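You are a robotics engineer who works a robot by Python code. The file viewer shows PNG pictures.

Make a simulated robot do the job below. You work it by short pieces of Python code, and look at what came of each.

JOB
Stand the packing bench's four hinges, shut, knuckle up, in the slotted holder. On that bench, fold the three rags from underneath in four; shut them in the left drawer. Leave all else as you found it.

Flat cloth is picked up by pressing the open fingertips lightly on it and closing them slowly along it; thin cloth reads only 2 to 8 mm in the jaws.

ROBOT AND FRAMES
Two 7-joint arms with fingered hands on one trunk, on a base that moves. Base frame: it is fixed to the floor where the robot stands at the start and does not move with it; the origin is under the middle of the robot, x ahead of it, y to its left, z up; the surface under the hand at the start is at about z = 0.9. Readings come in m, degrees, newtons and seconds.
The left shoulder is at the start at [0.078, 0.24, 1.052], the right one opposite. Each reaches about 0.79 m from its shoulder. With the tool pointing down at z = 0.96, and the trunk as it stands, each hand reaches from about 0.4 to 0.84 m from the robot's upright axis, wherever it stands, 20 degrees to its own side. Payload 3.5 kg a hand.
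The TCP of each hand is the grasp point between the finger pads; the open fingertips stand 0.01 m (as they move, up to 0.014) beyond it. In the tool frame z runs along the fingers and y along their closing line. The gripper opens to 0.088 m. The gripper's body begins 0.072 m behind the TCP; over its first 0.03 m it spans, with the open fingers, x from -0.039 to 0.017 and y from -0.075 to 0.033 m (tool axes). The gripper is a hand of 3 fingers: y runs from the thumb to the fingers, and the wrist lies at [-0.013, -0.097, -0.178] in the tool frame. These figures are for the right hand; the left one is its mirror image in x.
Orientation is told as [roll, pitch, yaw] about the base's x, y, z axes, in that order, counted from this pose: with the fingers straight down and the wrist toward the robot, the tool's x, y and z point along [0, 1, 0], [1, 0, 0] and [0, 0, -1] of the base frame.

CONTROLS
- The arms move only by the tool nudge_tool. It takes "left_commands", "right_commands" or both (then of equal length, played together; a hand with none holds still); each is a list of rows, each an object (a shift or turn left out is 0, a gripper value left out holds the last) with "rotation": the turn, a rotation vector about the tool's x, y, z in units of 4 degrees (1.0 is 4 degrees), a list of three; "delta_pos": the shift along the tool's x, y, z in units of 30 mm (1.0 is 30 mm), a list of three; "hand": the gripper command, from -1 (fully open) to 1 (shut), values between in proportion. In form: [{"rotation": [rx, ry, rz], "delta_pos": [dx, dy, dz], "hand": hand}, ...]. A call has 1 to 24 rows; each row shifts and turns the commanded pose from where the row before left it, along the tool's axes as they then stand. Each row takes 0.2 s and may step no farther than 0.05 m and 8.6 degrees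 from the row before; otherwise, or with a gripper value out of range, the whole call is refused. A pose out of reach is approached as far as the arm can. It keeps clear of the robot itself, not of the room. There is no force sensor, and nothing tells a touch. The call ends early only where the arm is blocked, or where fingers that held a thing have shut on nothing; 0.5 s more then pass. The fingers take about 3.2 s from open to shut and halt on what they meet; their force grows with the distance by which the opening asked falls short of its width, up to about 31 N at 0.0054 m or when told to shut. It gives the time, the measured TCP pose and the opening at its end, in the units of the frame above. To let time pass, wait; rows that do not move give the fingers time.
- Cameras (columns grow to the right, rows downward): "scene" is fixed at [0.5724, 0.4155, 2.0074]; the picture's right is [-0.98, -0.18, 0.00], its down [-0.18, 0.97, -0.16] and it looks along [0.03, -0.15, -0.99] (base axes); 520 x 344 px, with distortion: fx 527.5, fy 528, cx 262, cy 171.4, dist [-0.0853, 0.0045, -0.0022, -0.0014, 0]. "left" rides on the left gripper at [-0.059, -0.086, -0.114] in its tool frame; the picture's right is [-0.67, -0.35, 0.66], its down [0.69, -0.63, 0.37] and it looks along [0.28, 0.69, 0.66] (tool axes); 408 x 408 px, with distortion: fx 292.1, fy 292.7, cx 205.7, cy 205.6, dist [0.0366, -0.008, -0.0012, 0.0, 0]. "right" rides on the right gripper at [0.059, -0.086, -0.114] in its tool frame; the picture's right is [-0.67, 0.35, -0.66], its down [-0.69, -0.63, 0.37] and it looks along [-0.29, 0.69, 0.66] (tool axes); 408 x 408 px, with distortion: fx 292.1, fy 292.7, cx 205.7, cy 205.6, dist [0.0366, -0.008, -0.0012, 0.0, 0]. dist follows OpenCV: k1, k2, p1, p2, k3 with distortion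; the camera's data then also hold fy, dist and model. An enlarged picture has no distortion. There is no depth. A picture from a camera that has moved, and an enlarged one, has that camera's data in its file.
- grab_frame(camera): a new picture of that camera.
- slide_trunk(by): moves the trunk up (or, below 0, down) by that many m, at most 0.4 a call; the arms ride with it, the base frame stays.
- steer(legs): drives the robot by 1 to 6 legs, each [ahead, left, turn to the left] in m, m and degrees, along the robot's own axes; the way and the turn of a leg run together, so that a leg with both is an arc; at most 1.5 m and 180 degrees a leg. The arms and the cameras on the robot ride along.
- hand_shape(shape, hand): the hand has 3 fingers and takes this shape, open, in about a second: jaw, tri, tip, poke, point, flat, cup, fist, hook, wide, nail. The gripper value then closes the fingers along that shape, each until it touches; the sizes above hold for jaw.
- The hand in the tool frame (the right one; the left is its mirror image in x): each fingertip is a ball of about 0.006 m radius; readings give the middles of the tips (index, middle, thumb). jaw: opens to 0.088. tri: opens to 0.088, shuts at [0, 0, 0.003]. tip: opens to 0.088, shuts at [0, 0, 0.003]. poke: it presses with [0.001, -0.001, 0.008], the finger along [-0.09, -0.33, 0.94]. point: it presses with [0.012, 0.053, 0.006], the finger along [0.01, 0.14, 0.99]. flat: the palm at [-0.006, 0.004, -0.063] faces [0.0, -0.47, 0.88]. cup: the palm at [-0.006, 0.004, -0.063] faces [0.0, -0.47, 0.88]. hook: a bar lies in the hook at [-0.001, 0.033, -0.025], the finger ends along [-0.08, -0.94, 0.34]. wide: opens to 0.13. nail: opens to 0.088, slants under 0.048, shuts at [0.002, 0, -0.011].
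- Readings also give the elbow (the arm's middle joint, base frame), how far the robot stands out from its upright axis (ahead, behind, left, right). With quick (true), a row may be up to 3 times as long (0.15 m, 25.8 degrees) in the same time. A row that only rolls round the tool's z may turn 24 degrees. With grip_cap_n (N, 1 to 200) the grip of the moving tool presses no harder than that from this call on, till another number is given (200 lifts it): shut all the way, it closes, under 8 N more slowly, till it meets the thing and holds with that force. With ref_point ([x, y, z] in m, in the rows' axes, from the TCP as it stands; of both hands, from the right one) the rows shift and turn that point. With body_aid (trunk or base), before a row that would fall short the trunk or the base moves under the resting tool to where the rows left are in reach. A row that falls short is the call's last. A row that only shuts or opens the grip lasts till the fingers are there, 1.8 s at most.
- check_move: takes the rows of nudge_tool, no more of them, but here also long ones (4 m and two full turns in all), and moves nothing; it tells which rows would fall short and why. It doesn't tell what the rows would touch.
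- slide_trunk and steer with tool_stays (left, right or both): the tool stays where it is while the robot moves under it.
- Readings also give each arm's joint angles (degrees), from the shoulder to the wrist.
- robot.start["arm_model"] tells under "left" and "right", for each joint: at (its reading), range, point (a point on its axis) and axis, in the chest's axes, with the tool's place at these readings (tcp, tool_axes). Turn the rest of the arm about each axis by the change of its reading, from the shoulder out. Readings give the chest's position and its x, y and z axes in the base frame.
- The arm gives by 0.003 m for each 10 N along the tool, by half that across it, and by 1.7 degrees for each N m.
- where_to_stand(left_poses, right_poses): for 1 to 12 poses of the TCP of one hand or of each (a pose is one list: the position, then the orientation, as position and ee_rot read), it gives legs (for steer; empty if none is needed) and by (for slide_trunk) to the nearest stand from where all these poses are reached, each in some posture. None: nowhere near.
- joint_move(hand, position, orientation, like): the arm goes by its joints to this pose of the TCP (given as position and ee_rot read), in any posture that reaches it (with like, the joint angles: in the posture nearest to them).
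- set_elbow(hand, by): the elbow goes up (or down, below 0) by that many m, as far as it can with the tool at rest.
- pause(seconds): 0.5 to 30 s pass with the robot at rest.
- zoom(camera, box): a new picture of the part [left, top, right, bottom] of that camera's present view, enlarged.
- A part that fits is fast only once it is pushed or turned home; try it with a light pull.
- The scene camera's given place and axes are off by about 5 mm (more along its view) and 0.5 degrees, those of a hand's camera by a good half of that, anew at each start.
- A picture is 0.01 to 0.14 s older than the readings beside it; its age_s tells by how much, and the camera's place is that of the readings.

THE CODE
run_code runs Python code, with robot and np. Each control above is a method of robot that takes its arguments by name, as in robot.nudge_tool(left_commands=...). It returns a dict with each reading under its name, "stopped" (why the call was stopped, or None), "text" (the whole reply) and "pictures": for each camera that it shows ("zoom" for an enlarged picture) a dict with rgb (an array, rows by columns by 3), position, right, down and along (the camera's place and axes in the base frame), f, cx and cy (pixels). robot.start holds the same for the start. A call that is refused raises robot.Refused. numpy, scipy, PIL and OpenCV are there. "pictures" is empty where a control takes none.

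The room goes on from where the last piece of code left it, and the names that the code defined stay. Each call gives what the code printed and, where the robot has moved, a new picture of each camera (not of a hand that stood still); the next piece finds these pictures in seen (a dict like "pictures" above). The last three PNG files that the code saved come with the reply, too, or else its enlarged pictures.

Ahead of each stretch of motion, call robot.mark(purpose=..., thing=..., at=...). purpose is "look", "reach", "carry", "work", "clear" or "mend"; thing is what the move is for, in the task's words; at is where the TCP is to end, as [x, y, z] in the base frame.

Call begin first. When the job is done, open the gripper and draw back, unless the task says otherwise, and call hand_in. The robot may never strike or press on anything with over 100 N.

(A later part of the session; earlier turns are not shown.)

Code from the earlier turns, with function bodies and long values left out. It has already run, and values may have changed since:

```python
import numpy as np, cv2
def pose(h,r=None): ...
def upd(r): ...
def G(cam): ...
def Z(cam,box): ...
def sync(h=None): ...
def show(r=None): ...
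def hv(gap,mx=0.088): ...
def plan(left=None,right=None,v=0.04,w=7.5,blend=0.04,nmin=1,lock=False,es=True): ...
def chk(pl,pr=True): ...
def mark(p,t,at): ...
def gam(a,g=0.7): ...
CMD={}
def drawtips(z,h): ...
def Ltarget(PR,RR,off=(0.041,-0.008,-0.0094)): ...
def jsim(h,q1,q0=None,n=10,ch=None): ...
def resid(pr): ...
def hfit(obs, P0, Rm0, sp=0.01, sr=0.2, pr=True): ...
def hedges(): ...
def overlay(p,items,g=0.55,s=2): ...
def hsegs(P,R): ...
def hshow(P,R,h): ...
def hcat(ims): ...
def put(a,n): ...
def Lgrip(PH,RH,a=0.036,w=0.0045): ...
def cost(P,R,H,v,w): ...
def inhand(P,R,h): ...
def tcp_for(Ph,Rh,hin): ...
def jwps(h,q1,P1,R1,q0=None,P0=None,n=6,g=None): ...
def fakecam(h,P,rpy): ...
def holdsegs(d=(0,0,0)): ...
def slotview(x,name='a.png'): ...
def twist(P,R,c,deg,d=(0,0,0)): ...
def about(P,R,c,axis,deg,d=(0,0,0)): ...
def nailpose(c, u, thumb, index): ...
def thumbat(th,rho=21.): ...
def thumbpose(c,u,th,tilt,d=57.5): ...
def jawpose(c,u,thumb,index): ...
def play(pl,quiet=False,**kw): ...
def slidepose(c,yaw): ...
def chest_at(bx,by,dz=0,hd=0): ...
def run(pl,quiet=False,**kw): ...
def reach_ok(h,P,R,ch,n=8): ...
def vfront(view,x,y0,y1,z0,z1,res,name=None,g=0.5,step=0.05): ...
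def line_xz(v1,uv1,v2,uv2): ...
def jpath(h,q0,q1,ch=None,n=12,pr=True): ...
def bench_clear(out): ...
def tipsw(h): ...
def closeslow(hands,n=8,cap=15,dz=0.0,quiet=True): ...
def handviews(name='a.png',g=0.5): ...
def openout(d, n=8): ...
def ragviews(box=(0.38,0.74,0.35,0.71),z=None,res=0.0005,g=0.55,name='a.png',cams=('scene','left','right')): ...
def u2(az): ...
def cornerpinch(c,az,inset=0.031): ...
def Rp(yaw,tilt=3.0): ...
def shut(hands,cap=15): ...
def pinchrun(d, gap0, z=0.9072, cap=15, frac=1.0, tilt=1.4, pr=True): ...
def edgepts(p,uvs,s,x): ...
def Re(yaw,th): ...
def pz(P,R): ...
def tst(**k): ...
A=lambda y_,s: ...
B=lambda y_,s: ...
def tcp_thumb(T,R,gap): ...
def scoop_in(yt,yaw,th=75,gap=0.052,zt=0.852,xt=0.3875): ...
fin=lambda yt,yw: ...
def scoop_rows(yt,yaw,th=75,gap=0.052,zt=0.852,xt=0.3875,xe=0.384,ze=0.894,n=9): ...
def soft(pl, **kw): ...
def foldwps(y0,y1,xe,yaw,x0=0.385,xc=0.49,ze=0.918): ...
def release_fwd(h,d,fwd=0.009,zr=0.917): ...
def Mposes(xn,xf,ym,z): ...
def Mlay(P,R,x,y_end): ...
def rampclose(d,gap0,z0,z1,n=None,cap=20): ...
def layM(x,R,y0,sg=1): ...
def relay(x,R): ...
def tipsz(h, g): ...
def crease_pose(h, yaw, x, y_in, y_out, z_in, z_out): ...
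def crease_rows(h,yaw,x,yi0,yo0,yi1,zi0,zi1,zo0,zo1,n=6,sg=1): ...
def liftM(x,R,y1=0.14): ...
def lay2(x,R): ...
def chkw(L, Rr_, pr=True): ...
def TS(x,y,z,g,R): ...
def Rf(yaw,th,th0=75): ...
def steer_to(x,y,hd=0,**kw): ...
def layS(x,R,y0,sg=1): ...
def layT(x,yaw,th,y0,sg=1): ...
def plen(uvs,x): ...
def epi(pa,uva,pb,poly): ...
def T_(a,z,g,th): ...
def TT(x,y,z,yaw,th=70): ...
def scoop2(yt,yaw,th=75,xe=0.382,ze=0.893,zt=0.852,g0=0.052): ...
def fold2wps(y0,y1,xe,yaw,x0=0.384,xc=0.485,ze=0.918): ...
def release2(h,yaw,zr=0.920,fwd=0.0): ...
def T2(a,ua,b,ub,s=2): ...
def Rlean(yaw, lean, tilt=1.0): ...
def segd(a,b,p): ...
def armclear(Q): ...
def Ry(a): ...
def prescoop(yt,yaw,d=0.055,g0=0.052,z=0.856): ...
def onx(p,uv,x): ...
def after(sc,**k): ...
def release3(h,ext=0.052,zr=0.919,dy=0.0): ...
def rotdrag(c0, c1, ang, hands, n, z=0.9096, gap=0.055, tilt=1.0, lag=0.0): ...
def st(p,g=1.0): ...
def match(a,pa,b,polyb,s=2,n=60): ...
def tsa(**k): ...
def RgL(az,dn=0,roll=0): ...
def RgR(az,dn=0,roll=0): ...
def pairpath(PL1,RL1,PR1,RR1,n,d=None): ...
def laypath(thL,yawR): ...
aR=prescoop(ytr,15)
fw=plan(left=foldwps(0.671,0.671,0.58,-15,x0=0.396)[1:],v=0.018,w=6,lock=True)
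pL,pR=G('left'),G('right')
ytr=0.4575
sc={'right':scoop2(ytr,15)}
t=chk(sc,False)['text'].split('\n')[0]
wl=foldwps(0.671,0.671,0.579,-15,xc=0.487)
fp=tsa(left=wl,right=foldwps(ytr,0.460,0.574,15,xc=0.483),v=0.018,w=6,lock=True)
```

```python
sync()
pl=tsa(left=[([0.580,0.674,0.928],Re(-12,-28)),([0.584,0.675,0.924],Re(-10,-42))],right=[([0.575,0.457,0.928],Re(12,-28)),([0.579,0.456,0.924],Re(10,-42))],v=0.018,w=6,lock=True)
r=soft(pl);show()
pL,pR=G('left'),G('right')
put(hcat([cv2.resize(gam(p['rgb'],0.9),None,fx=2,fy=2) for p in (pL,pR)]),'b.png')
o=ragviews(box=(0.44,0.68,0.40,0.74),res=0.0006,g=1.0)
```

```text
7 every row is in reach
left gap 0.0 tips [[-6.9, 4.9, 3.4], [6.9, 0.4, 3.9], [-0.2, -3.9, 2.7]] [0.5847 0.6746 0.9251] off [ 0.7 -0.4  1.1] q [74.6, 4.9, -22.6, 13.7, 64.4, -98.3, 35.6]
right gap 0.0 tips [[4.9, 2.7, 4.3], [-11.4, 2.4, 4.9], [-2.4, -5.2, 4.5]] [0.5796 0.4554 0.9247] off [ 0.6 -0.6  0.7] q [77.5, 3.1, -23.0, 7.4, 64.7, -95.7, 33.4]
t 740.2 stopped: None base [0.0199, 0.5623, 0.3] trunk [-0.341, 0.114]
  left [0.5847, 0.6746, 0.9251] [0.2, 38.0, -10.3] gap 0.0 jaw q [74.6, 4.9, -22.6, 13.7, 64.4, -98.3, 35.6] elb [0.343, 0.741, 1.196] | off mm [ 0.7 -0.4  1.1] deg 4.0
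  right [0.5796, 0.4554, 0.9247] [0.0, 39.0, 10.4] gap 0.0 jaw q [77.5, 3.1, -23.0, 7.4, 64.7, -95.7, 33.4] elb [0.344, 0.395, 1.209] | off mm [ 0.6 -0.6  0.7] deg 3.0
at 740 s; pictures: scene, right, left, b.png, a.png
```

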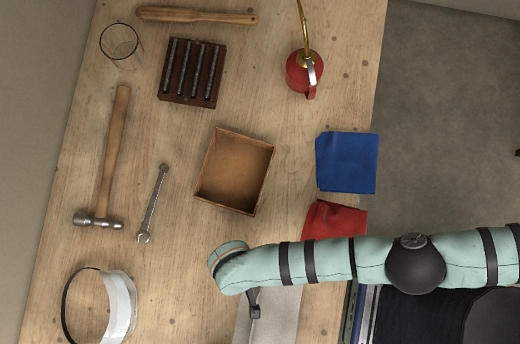

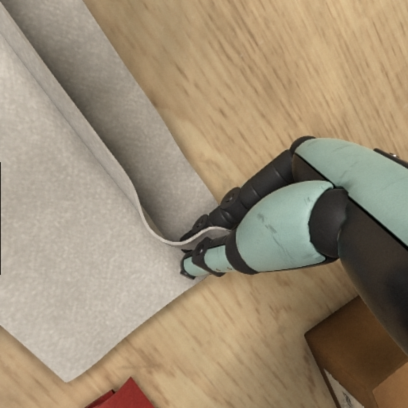

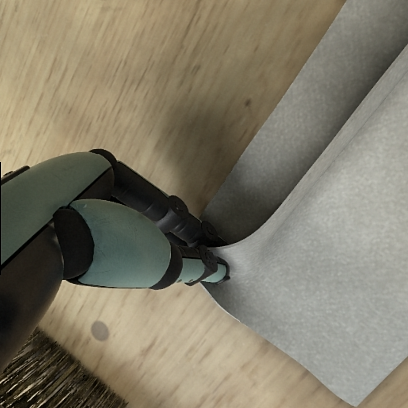

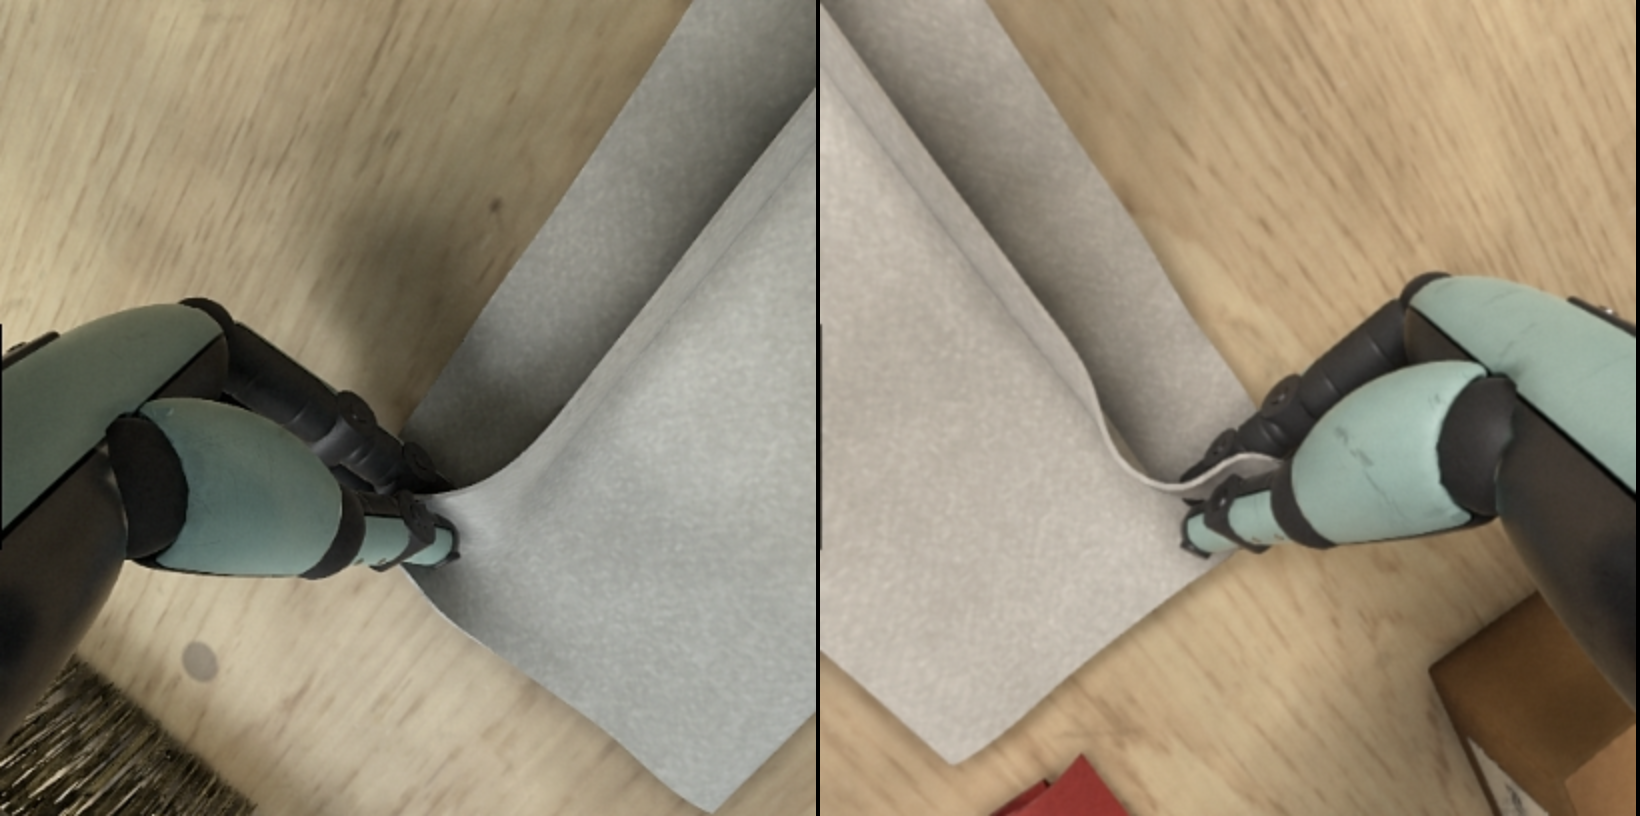

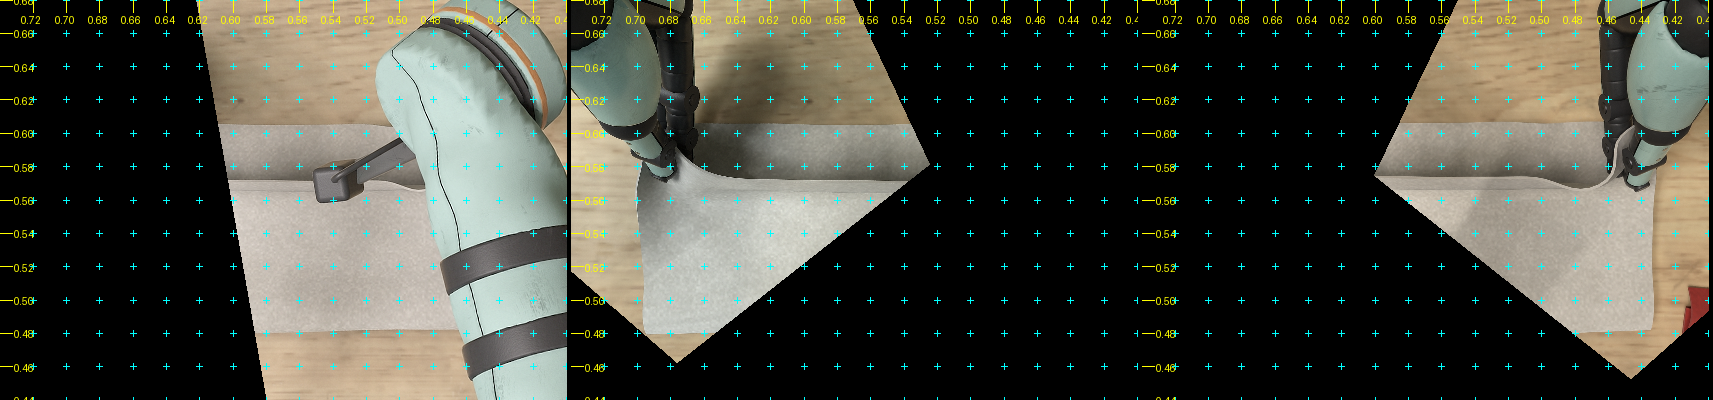

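```python
sync();pl={}
for h,yw,ext in (('left',-10,0.040),('right',10,0.045)):
    P=CMD[h][0].copy();s=[]
    for a,g_,z,th in [(0.0,0.010,0.923,-38),(0.05,0.016,0.921,-36),(0.18,0.021,0.919,-33),(0.36,0.024,0.918,-29),(0.58,0.026,0.918,-25),(0.8,0.026,0.919,-21),(0.95,0.026,0.925,-17),(1.0,0.028,0.945,-12)]:
        s.append((np.array([P[0]+a*ext,P[1],z]),Re(yw,th),hv(g_)))
    pl[h]=s
t=chk(pl,False)['text'].split('\n')[0];print(t);assert t.startswith('every')
mark('clear','white rag',list(pl['left'][-1][0]))
r=soft(pl,grip_cap_n=200);show()
pL,pR=G('left'),G('right')
put(hcat([cv2.resize(gam(p['rgb'],0.9),None,fx=2,fy=2) for p in (pL,pR)]),'b.png')
o=ragviews(box=(0.44,0.68,0.40,0.74),res=0.0006,g=1.0)
```

```text
every row is in reach
left gap 0.0258 tips [[-5.7, 19.1, 3.6], [8.8, 19.3, 3.0], [0.3, -20.0, 3.4]] [0.6209 0.6763 0.9456] off [-3.8  1.7  0.6] q [54.1, 15.1, -25.6, 60.6, 54.7, -92.8, 47.2]
right gap 0.0271 tips [[5.2, 20.6, 3.0], [-9.2, 19.7, 4.9], [0.6, -19.7, 1.0]] [0.6215 0.4544 0.9461] off [-3.1 -1.   1.1] q [55.0, 15.7, -28.6, 60.4, 55.8, -91.5, 49.0]
t 742.4 stopped: None base [0.0199, 0.5623, 0.3] trunk [-0.341, 0.114]
  left [0.6209, 0.6763, 0.9456] [0.4, 12.1, -9.8] gap 0.0258 jaw q [54.1, 15.1, -25.6, 60.6, 54.7, -92.8, 47.2] elb [0.307, 0.823, 1.11] | off mm [-3.8  1.7  0.6] deg 0.4
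  right [0.6215, 0.4544, 0.9461] [-0.4, 11.7, 9.8] gap 0.0271 jaw q [55.0, 15.7, -28.6, 60.4, 55.8, -91.5, 49.0] elb [0.31, 0.299, 1.114] | off mm [-3.1 -1.   1.1] deg 0.5
at 742 s; pictures: scene, right, left, b.png, a.png
```

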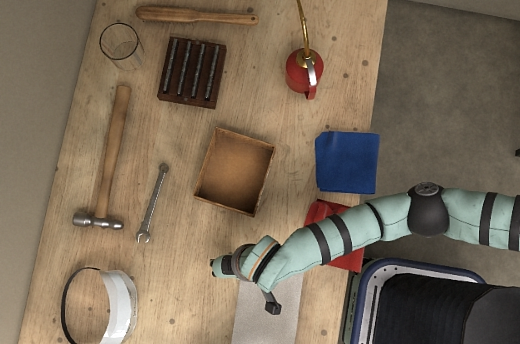

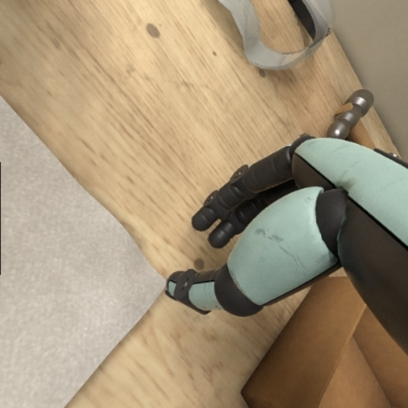

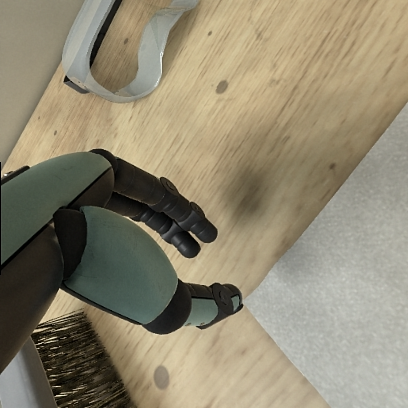

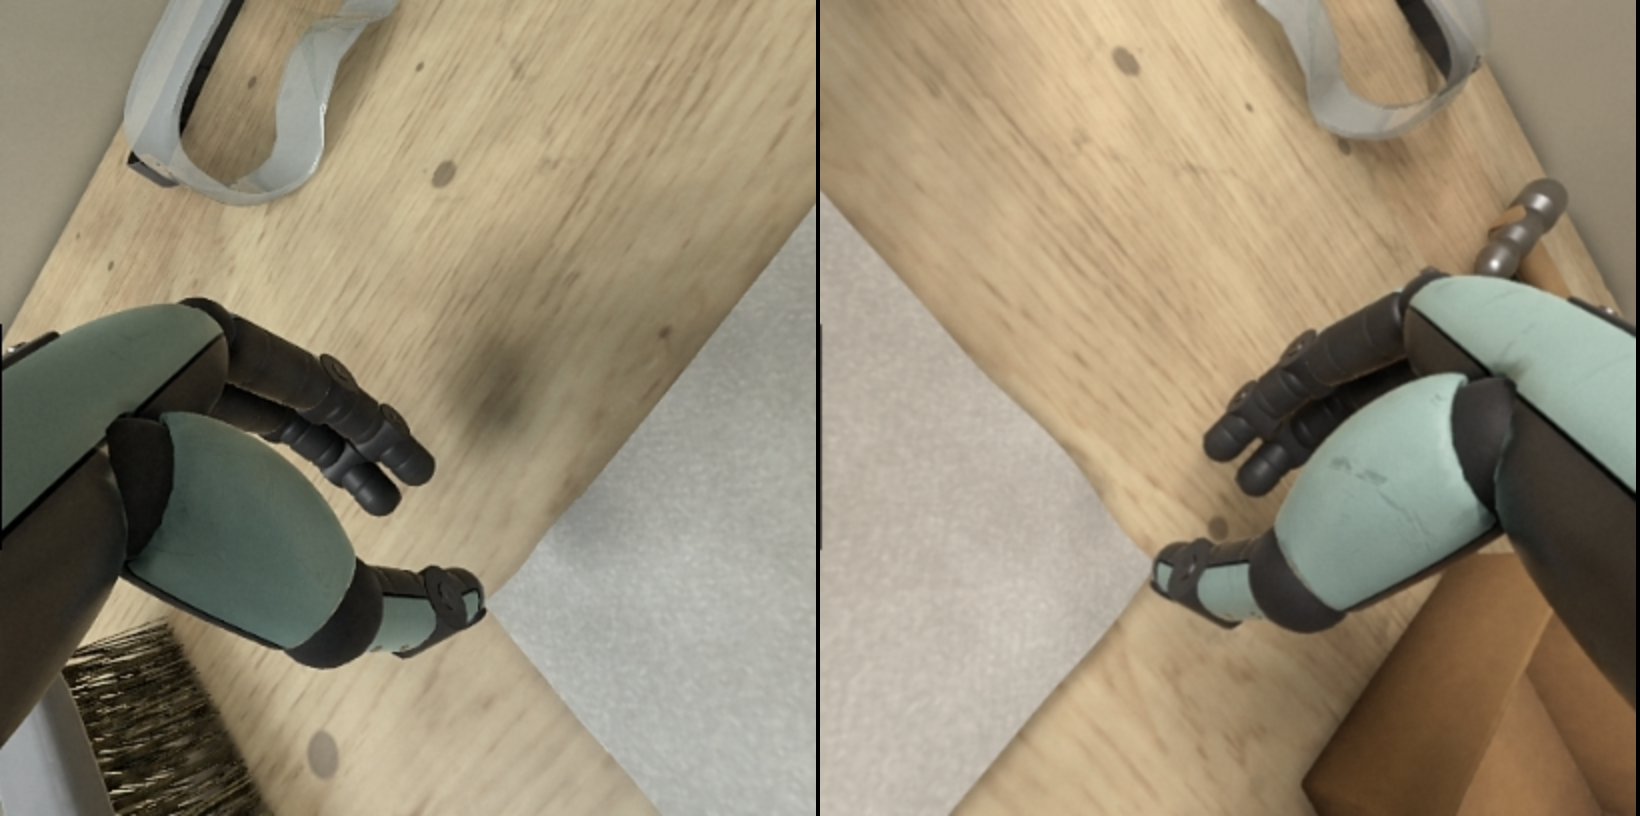

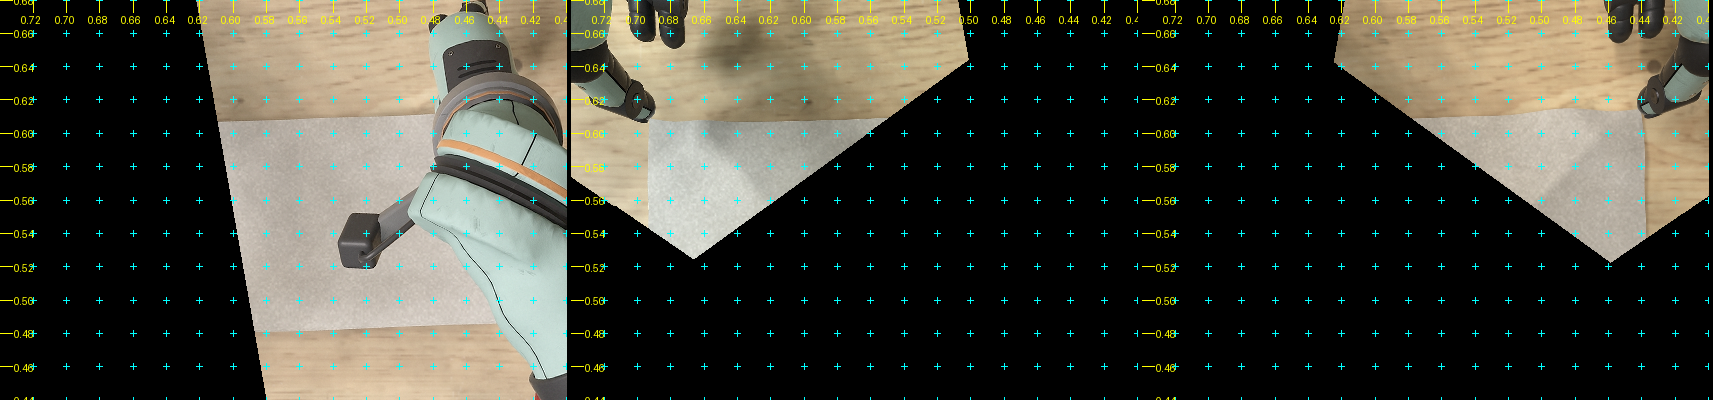

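```python
sync()
c0=(0.546,0.5655);g=hv(0.055)
hd={'left':((0,0.047),-96),'right':((0,-0.085),-6)}
ap=plan(left=[([0.575,0.64,0.945],Rp(-68,-2),g),([0.546,0.6125,0.925],Rp(-96,1),g)],right=[([0.575,0.468,0.945],Rp(1,-2),g),([0.546,0.4805,0.925],Rp(-6,1),g)],v=0.03,w=8,blend=0.02)
for h in ap:
    P,R,_=ap[h][-1]
    ap[h]+=[(np.array([P[0],P[1],z]),R,g) for z in (0.917,0.9135,0.9112)]
def rdlift(zs):
    rd={}
    for h in hd:
        rd[h]=rotdrag(c0,(0.4865,0.575),88.3,{h:hd[h]},15,z=zs[h])[h]
        P,R,_=rd[h][-1];rd[h]+=[(P,R,g),(P+[0,0,0.007],R,g),(P+[0,0,0.028],R,g)]
    return rd
rd=rdlift({'left':0.911,'right':0.911})
tot={h:ap[h][2::3]+rd[h] for h in ap}
t=chk(tot,False)['text'].split('\n')[0];print(len(tot['left']),t);assert t.startswith('every')
mark('reach','white rag',list(ap['left'][-1][0]))
r=soft(ap)
zs={}
for h in hd:
    off=pose(h)[0][2]-0.9112;zs[h]=0.9112+off-0.0009 if off>0.0002 else 0.9112-0.0009
print(zs)
rd=rdlift(zs)
mark('work','white rag',list(rd['left'][-3][0]))
r=soft(rd);show()
o=ragviews(box=(0.34,0.68,0.44,0.70),res=0.0005,g=1.0)
```

```text
23 every row is in reach
left gap 0.0559 tips [[-4.9, 32.6, 3.8], [10.4, 34.3, 3.4], [0.0, -33.6, 3.3]] [0.5466 0.6119 0.9117] off [ 0.6 -0.6  0.5] q [52.0, 12.9, -23.8, 52.3, 98.2, -97.9, -43.7]
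right gap 0.0545 tips [[5.1, 33.5, 3.0], [-10.7, 33.1, 3.4], [0.3, -35.0, 3.0]] [0.5463 0.4809 0.9116] off [0.3 0.4 0.4] q [36.4, 14.5, -35.4, 89.0, 33.2, -98.0, 80.3]
{'left': np.float64(0.9107999999999999), 'right': np.float64(0.9107)}
left gap 0.0564 tips [[-4.9, 32.6, 3.8], [10.4, 34.3, 3.4], [0.0, -33.6, 3.3]] [0.4398 0.5761 0.9392] off [ 0.3 -0.3  0.4] q [28.8, 11.8, -43.1, 110.2, 37.4, -112.3, 82.9]
right gap 0.0531 tips [[5.7, 33.1, 3.2], [-9.0, 33.4, 4.4], [-0.6, -34.0, 1.8]] [0.5712 0.5726 0.9387] off [-0.3  0.1  0. ] q [60.9, 13.3, -40.2, 49.7, 98.8, -78.2, -31.4]
t 750.3 stopped: None base [0.0199, 0.5623, 0.3] trunk [-0.341, 0.114]
  left [0.4398, 0.5761, 0.9392] [-0.4, -1.0, -7.6] gap 0.0564 jaw q [28.8, 11.8, -43.1, 110.2, 37.4, -112.3, 82.9] elb [0.2, 0.829, 1.008] | off mm [ 0.3 -0.3  0.4] deg 0.4
  right [0.5712, 0.5726, 0.9387] [0.5, -1.2, 82.5] gap 0.0531 jaw q [60.9, 13.3, -40.2, 49.7, 98.8, -78.2, -31.4] elb [0.323, 0.324, 1.133] | off mm [-0.3  0.1  0. ] deg 0.6
at 750 s; pictures: scene, right, left, a.png
```

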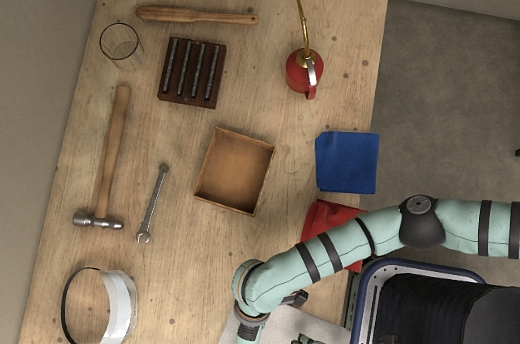

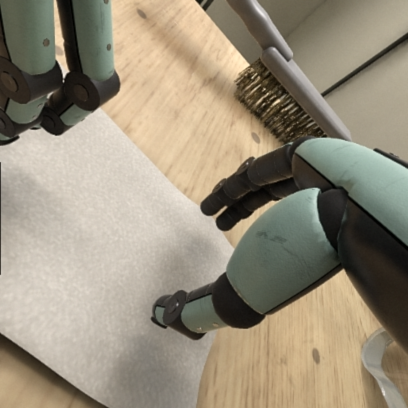

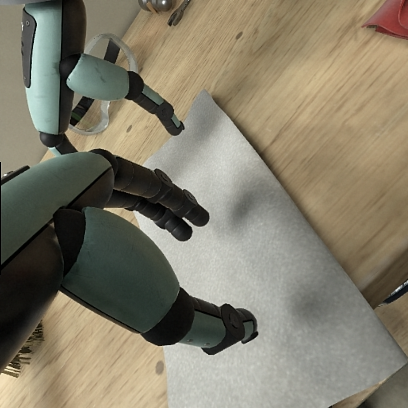

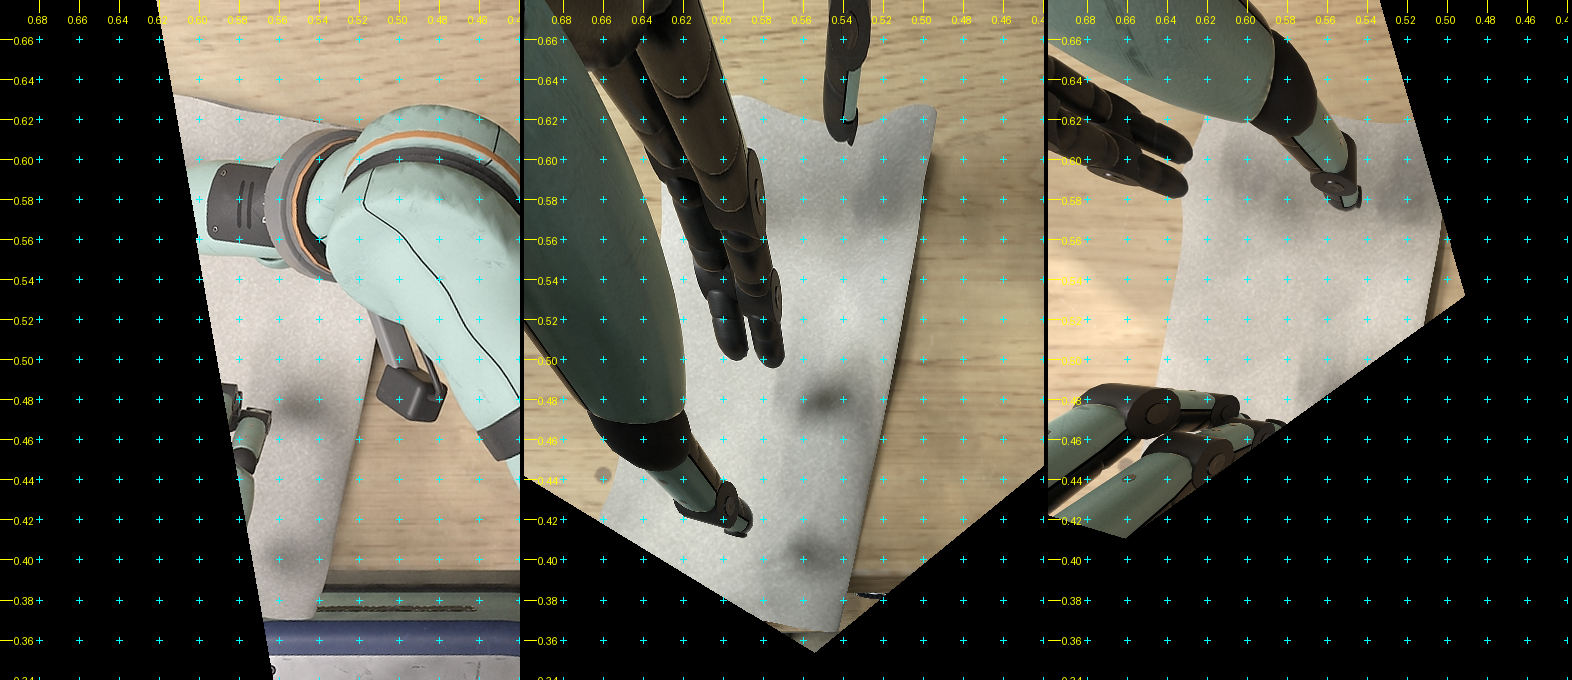

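```python
g=hv(0.055);c0=np.array([0.500,0.578]);c1=np.array([0.486,0.574])
PL,PR=np.array([0.455,0.585]),np.array([0.577,0.564])
hd2={'left':(PL-c0,-12),'right':(PR-c0,78)}
pl={}
for h,P in (('left',PL),('right',PR)):
    R=Rp(hd2[h][1],1);P0=CMD[h][0]
    s=[(np.r_[(P0[:2]+2*P)/3,0.926],R,g),(np.r_[P,0.916],R,g),(np.r_[P,0.9115],R,g),(np.r_[P,0.9099],R,g)]
    s+=rotdrag(c0,c1,10.7,{h:hd2[h]},4,z=0.9099)[h]
    Pe,Re_,_=s[-1];s+=[(Pe,Re_,g),(Pe+[0,0,0.007],Re_,g),(Pe+[0,0,0.028],Re_,g)];pl[h]=s
t=chk(pl,False)['text'].split('\n')[0];print(t);assert t.startswith('every')
mark('mend','white rag',list(pl['left'][-3][0]))
r=soft(pl);show()
o=ragviews(box=(0.34,0.68,0.44,0.70),res=0.0005,g=1.0)
```

```text
every row is in reach
left gap 0.0568 tips [[-4.9, 32.6, 3.8], [10.4, 34.3, 3.4], [0.0, -33.6, 3.3]] [0.4408 0.5722 0.9383] off [ 0.3 -0.3  0.4] q [32.0, 12.3, -46.7, 108.5, 38.9, -117.1, 94.6]
right gap 0.0541 tips [[5.7, 33.1, 3.2], [-8.9, 32.5, 2.9], [0.6, -34.8, 2.4]] [0.5643 0.574  0.9377] off [ 0.  -0.5 -0.2] q [61.6, 12.0, -39.1, 47.0, 101.8, -82.4, -37.4]
t 752.9 stopped: None base [0.0199, 0.5623, 0.3] trunk [-0.341, 0.114]
  left [0.4408, 0.5722, 0.9383] [-0.3, -1.0, -1.4] gap 0.0568 jaw q [32.0, 12.3, -46.7, 108.5, 38.9, -117.1, 94.6] elb [0.214, 0.828, 1.017] | off mm [ 0.3 -0.3  0.4] deg 0.3
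  right [0.5643, 0.574, 0.9377] [0.2, -1.1, 89.0] gap 0.0541 jaw q [61.6, 12.0, -39.1, 47.0, 101.8, -82.4, -37.4] elb [0.324, 0.331, 1.135] | off mm [ 0.  -0.5 -0.2] deg 0.4
at 753 s; pictures: scene, right, left, a.png
```

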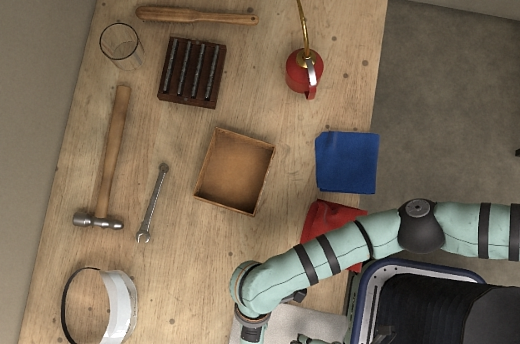

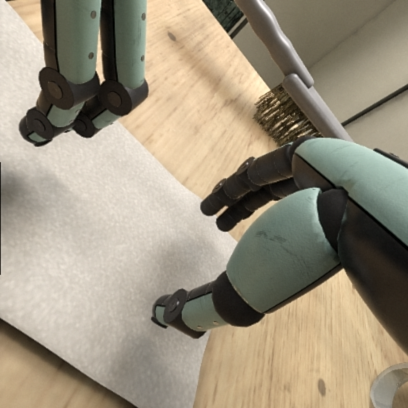

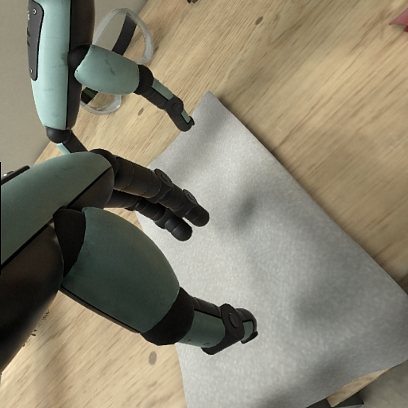

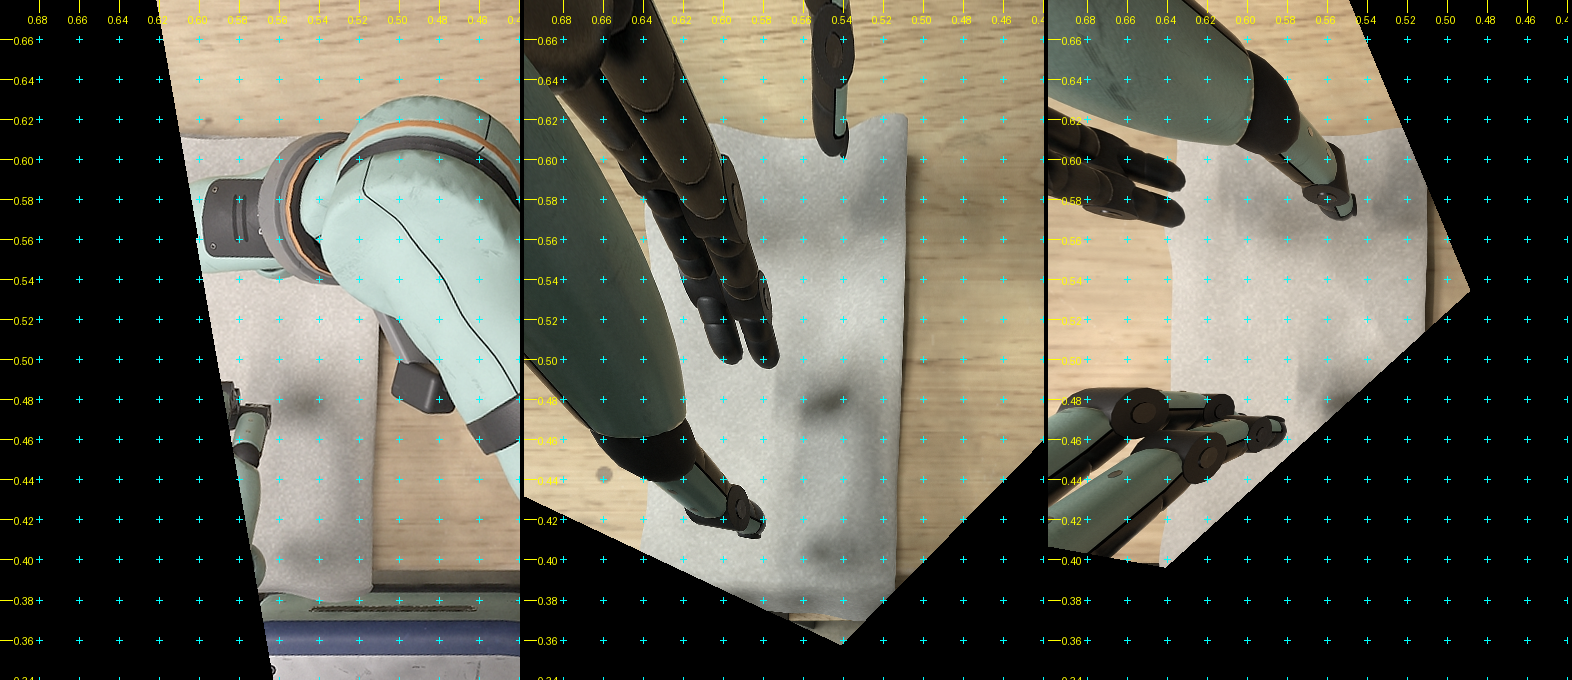

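```python
ytl,ytr=0.626,0.527;g=hv(0.052)
aL,aR=prescoop(ytl,-28),prescoop(ytr,28)
L=[([0.39,0.62,0.95],Re(-14,28),g),([0.345,0.658,0.925],Re(-25,58),g),aL]
R_=[([0.53,0.535,0.96],Re(72,10),g),([0.42,0.50,0.965],Re(45,35),g),([0.35,0.495,0.93],Re(32,62),g),aR]
pl=tsa(left=L,right=R_,v=0.04,w=7.5,blend=0.03)
sc={'left':scoop2(ytl,-28),'right':scoop2(ytr,28)}
fp=after(sc,left=fold2wps(ytl,ytl-0.005,0.578,-28),right=fold2wps(ytr,ytr-0.005,0.578,28),v=0.018,w=6,lock=True)
tot={h:pl[h][1::2]+[sc[h][3],sc[h][-1]]+fp[h][1::2] for h in sc}
t=chk(tot,False)['text'].split('\n')[0];print(t);assert t.startswith('every')
mark('reach','white rag',list(aL[0]))
r=run(pl)
pL,pR=G('left'),G('right')
put(hcat([cv2.resize(gam(p['rgb'],0.8),None,fx=2,fy=2) for p in (pL,pR)]),'b.png')
```

```text
15 every row is in reach
every row is in reach
t 757.0 stopped: None base [0.0199, 0.5623, 0.3] trunk [-0.341, 0.114]
  left [0.3494, 0.6475, 0.8881] [-0.4, -74.9, -27.7] gap 0.0545 jaw q [13.9, 38.7, -79.6, 92.1, -90.0, -83.0, 164.2] elb [0.108, 0.964, 1.02] | off mm [ 0.4 -1.4  0.3] deg 0.2
  right [0.3492, 0.5041, 0.8885] [1.2, -74.9, 27.0] gap 0.0524 jaw q [-9.7, 21.2, -45.0, 90.2, 11.5, 54.9, -32.9] elb [-0.006, 0.231, 0.98] | off mm [ 0.2 -0.   0.7] deg 0.4
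at 757 s; pictures: scene, right, left, b.png
```

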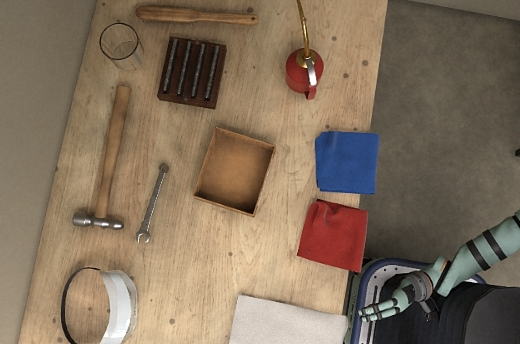

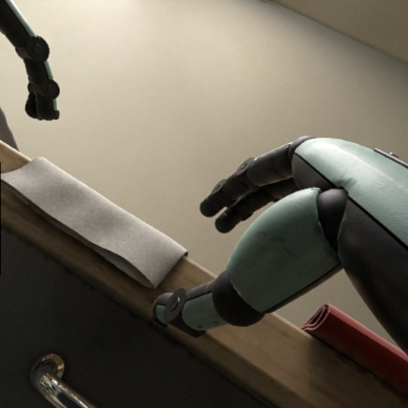

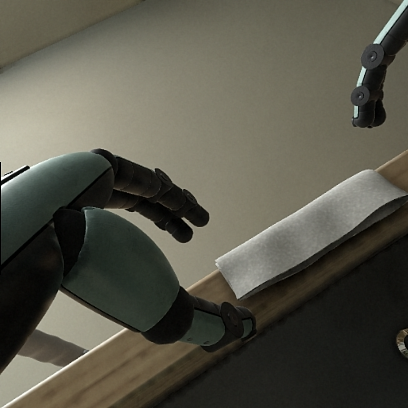

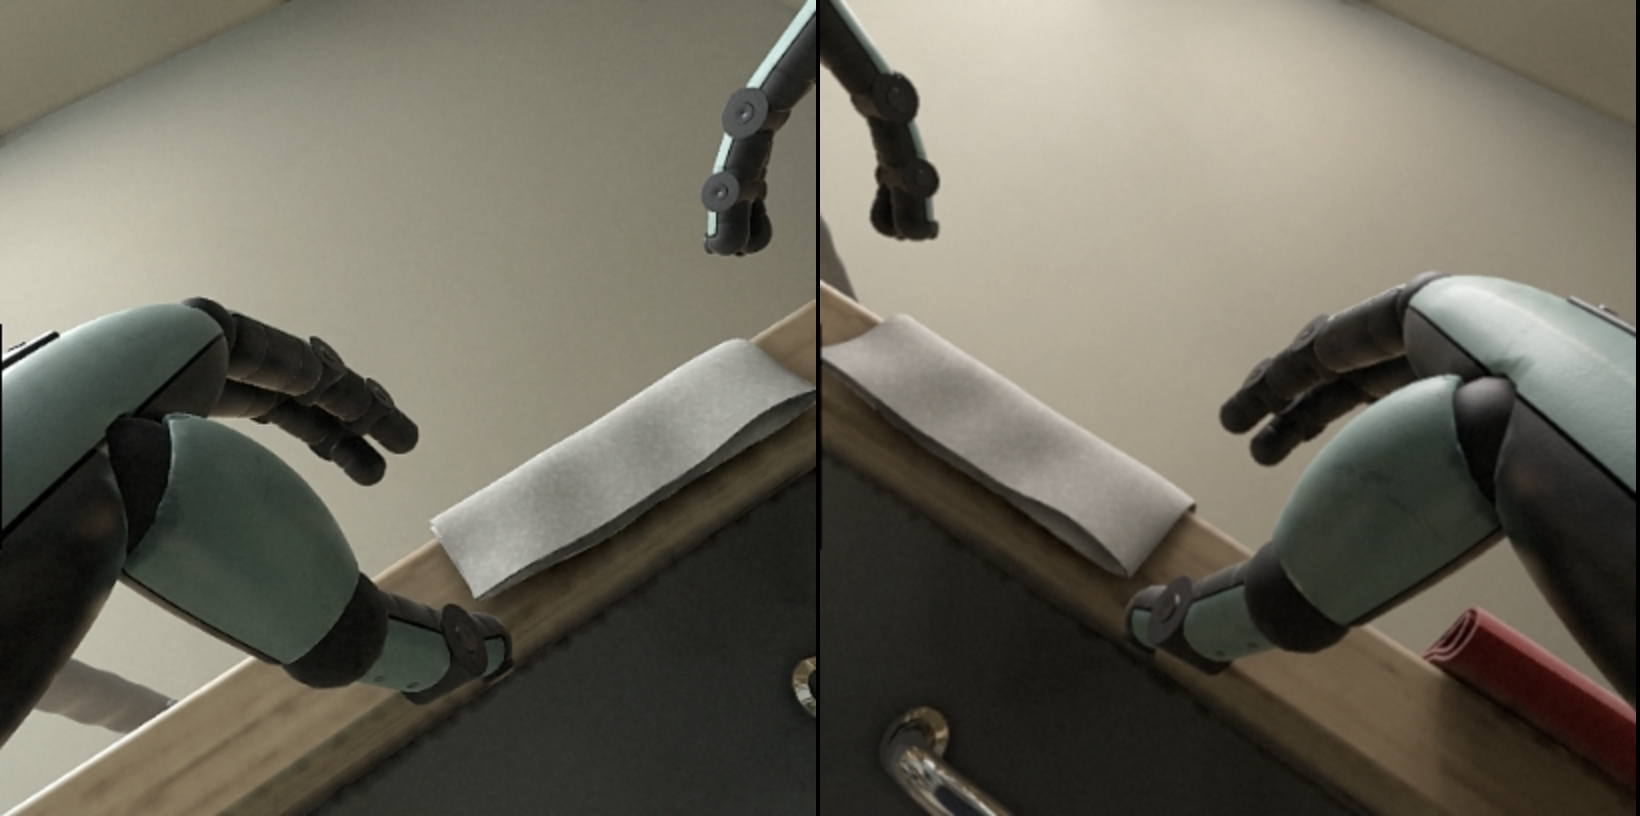

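```python
zl=Z('left',[200,150,408,320]);zr=Z('right',[0,140,208,310])
put(hcat([cv2.resize(gam(p['rgb'],0.8),None,fx=2,fy=2) for p in (zl,zr)]),'b.png')
top=[(822-820,348),(870-820,385),(960-820,445),(1050-820,505),(1100-820,540),(1128-820,574)]
bot=[(822-820,360),(875-820,408),(960-820,462),(1050-820,530),(1100-820,566),(1125-820,576)]
for p in [(560,548),(640,500),(720,440),(800,395)]: print('top',p,match(pL,p,pR,top)[:2])
for p in [(560,562),(640,516),(720,462),(800,412)]: print('bot',p,match(pL,p,pR,bot)[:2])
print('corner L',onx(pL,(476/2,598/2),0.38),'crease',onx(pR,((1128-820)/2,576/2),0.383))
```

```text
top (560, 548) (array([0.6197, 0.5596, 0.9185]), 0.1)
top (640, 500) (array([0.5094, 0.5354, 0.8939]), 0.2)
top (720, 440) (array([0.4155, 0.5335, 0.8779]), 0.0)
top (800, 395) (array([0.3837, 0.5216, 0.8694]), 0.1)
bot (560, 562) (array([0.5714, 0.5759, 0.9018]), 0.0)
bot (640, 516) (array([0.4747, 0.5539, 0.8824]), 0.9)
bot (720, 462) (array([0.4205, 0.537 , 0.8726]), 0.2)
bot (800, 412) (array([0.3723, 0.5344, 0.8636]), 0.3)
corner L [0.38       0.64748879 0.87238179] crease [0.383      0.51788381 0.87165103]
at 757 s; pictures: b.png
```

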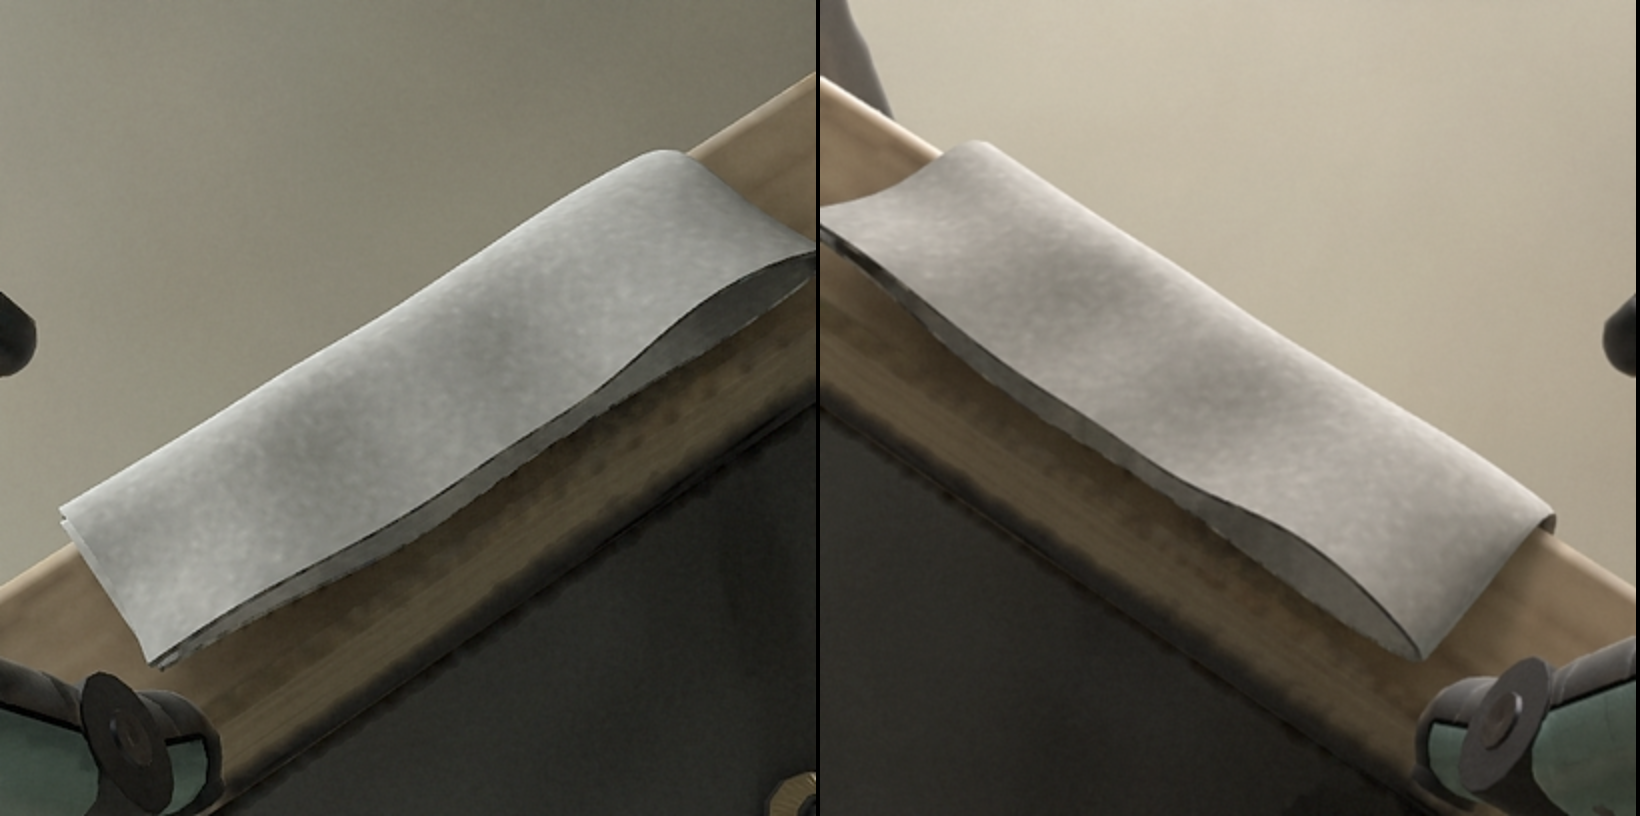

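```python
def scoop3(yt,yaw):
    a=scoop2(yt,yaw,g0=0.054);b=scoop2(yt,yaw,g0=0.047);R=Re(yaw,75)
    return a[:4]+[TS(0.393,yt,0.8525,0.0505,R),TS(0.393,yt,0.8525,0.0465,R)]+b[4:]
ytl,ytr=0.631,0.531
sc={'left':scoop3(ytl,-28),'right':scoop3(ytr,28)}
t=chk(sc,False)['text'].split('\n')[0];print(t);assert t.startswith('every')
mark('reach','white rag',list(sc['left'][-1][0]))
r=soft(sc,grip_cap_n=15)
zl,zr=handviews('b.png',g=0.8)
o=ragviews(box=(0.33,0.68,0.44,0.66),res=0.0005,cams=('scene',))
```

```text
every row is in reach
left gap 0.0085 tips [[-5.1, 8.7, 3.3], [9.4, 8.1, 1.8], [-1.3, -4.0, 0.1]] [0.3829 0.6297 0.9022] off [ 0.9 -1.3  0.6] q [18.3, 36.8, -78.8, 92.1, -87.0, -79.3, 161.2]
right gap 0.0064 tips [[4.9, 8.1, 2.7], [-8.8, 7.6, 1.7], [1.4, -3.8, -0.4]] [0.3822 0.5309 0.9023] off [ 0.2 -0.1  0.7] q [-5.7, 16.7, -43.8, 89.1, 13.8, 49.0, -32.6]
at 762 s; pictures: scene, right, left, b.png, a.png
```

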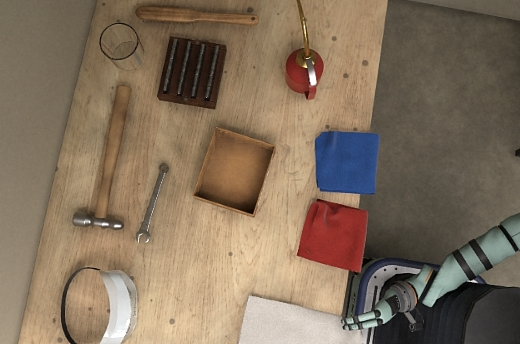

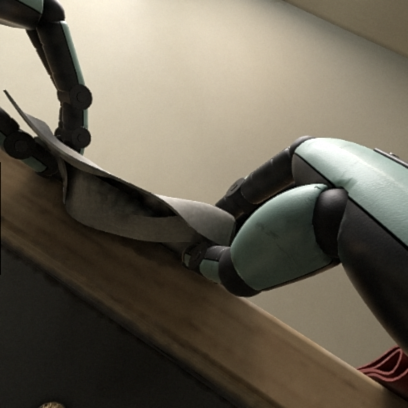

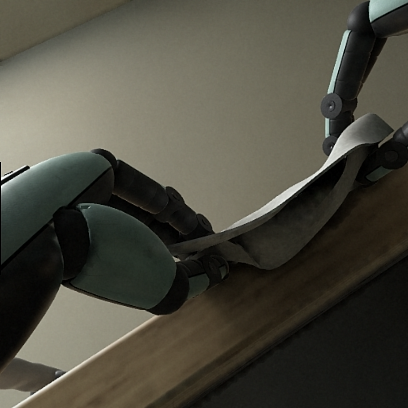

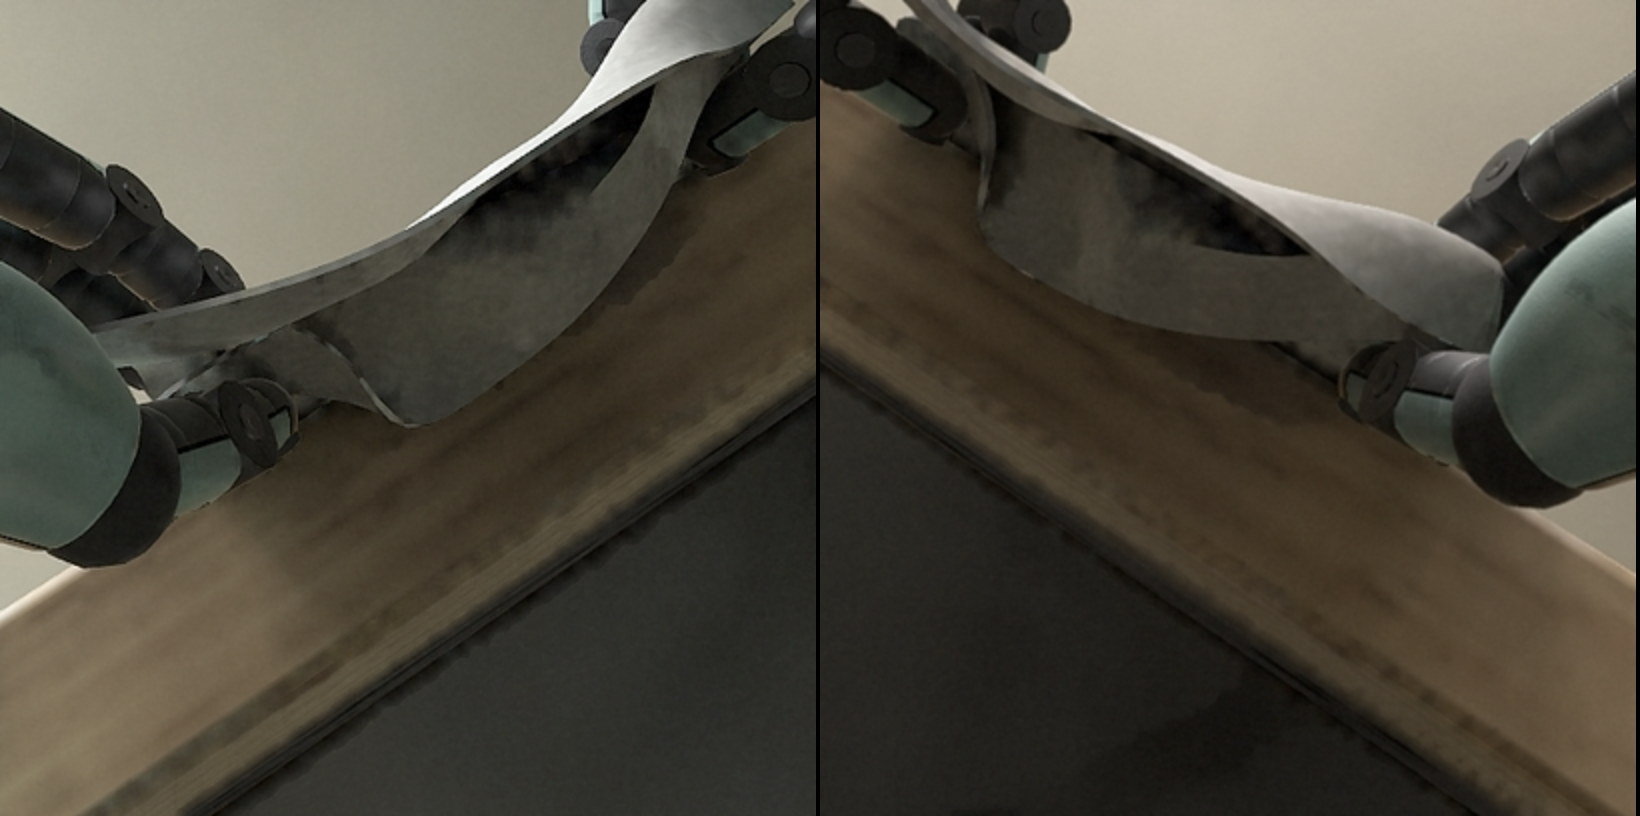

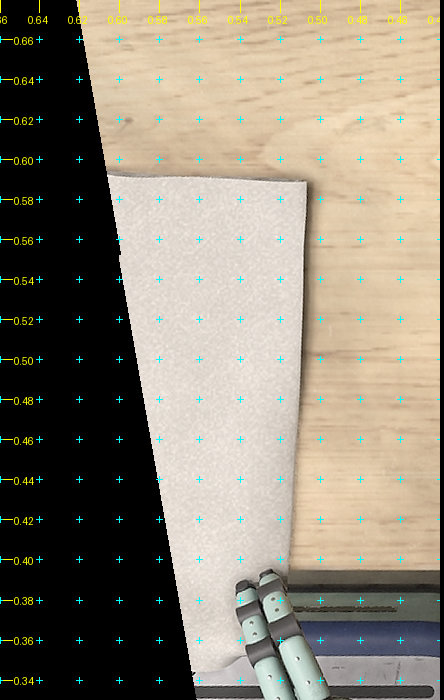

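```python
pl={}
for h,yt,yw in (('left',ytl+0.002,-28),('right',ytr-0.001,28)):
    R=Re(yw,75)
    s=[TS(x,yt,z,g_,R) for x,z,g_ in [(0.382,0.893,0.013),(0.382,0.893,0.018),(0.377,0.893,0.018),(0.370,0.893,0.018),(0.364,0.893,0.016),(0.3635,0.893,0.010),(0.3635,0.894,0.004)]]
    s[-1]=(s[-1][0],R,1.0);pl[h]=s+[s[-1]]*2
t=chk(pl,False)['text'].split('\n')[0];print(t);assert t.startswith('every')
mark('mend','white rag',list(pl['left'][-1][0]))
r=soft(pl)
zl,zr=handviews('b.png',g=0.8)
o=ragviews(box=(0.33,0.68,0.44,0.66),res=0.0005,cams=('scene',))
```

```text
every row is in reach
left gap 0.0 tips [[-6.5, 4.7, 3.5], [10.2, 1.3, 5.4], [-0.3, -6.8, 4.1]] [0.3645 0.6321 0.9031] off [ 1.  -0.9  0.5] q [16.2, 37.7, -79.3, 94.1, -88.0, -80.5, 160.7]
right gap 0.0 tips [[5.3, 5.7, 4.0], [-8.8, 2.3, 5.3], [-0.6, -8.0, 3.5]] [0.364  0.5293 0.9036] off [ 0.5 -0.7  1. ] q [-8.5, 17.5, -44.3, 91.6, 12.8, 49.4, -33.4]
at 765 s; pictures: scene, right, left, b.png, a.png
```

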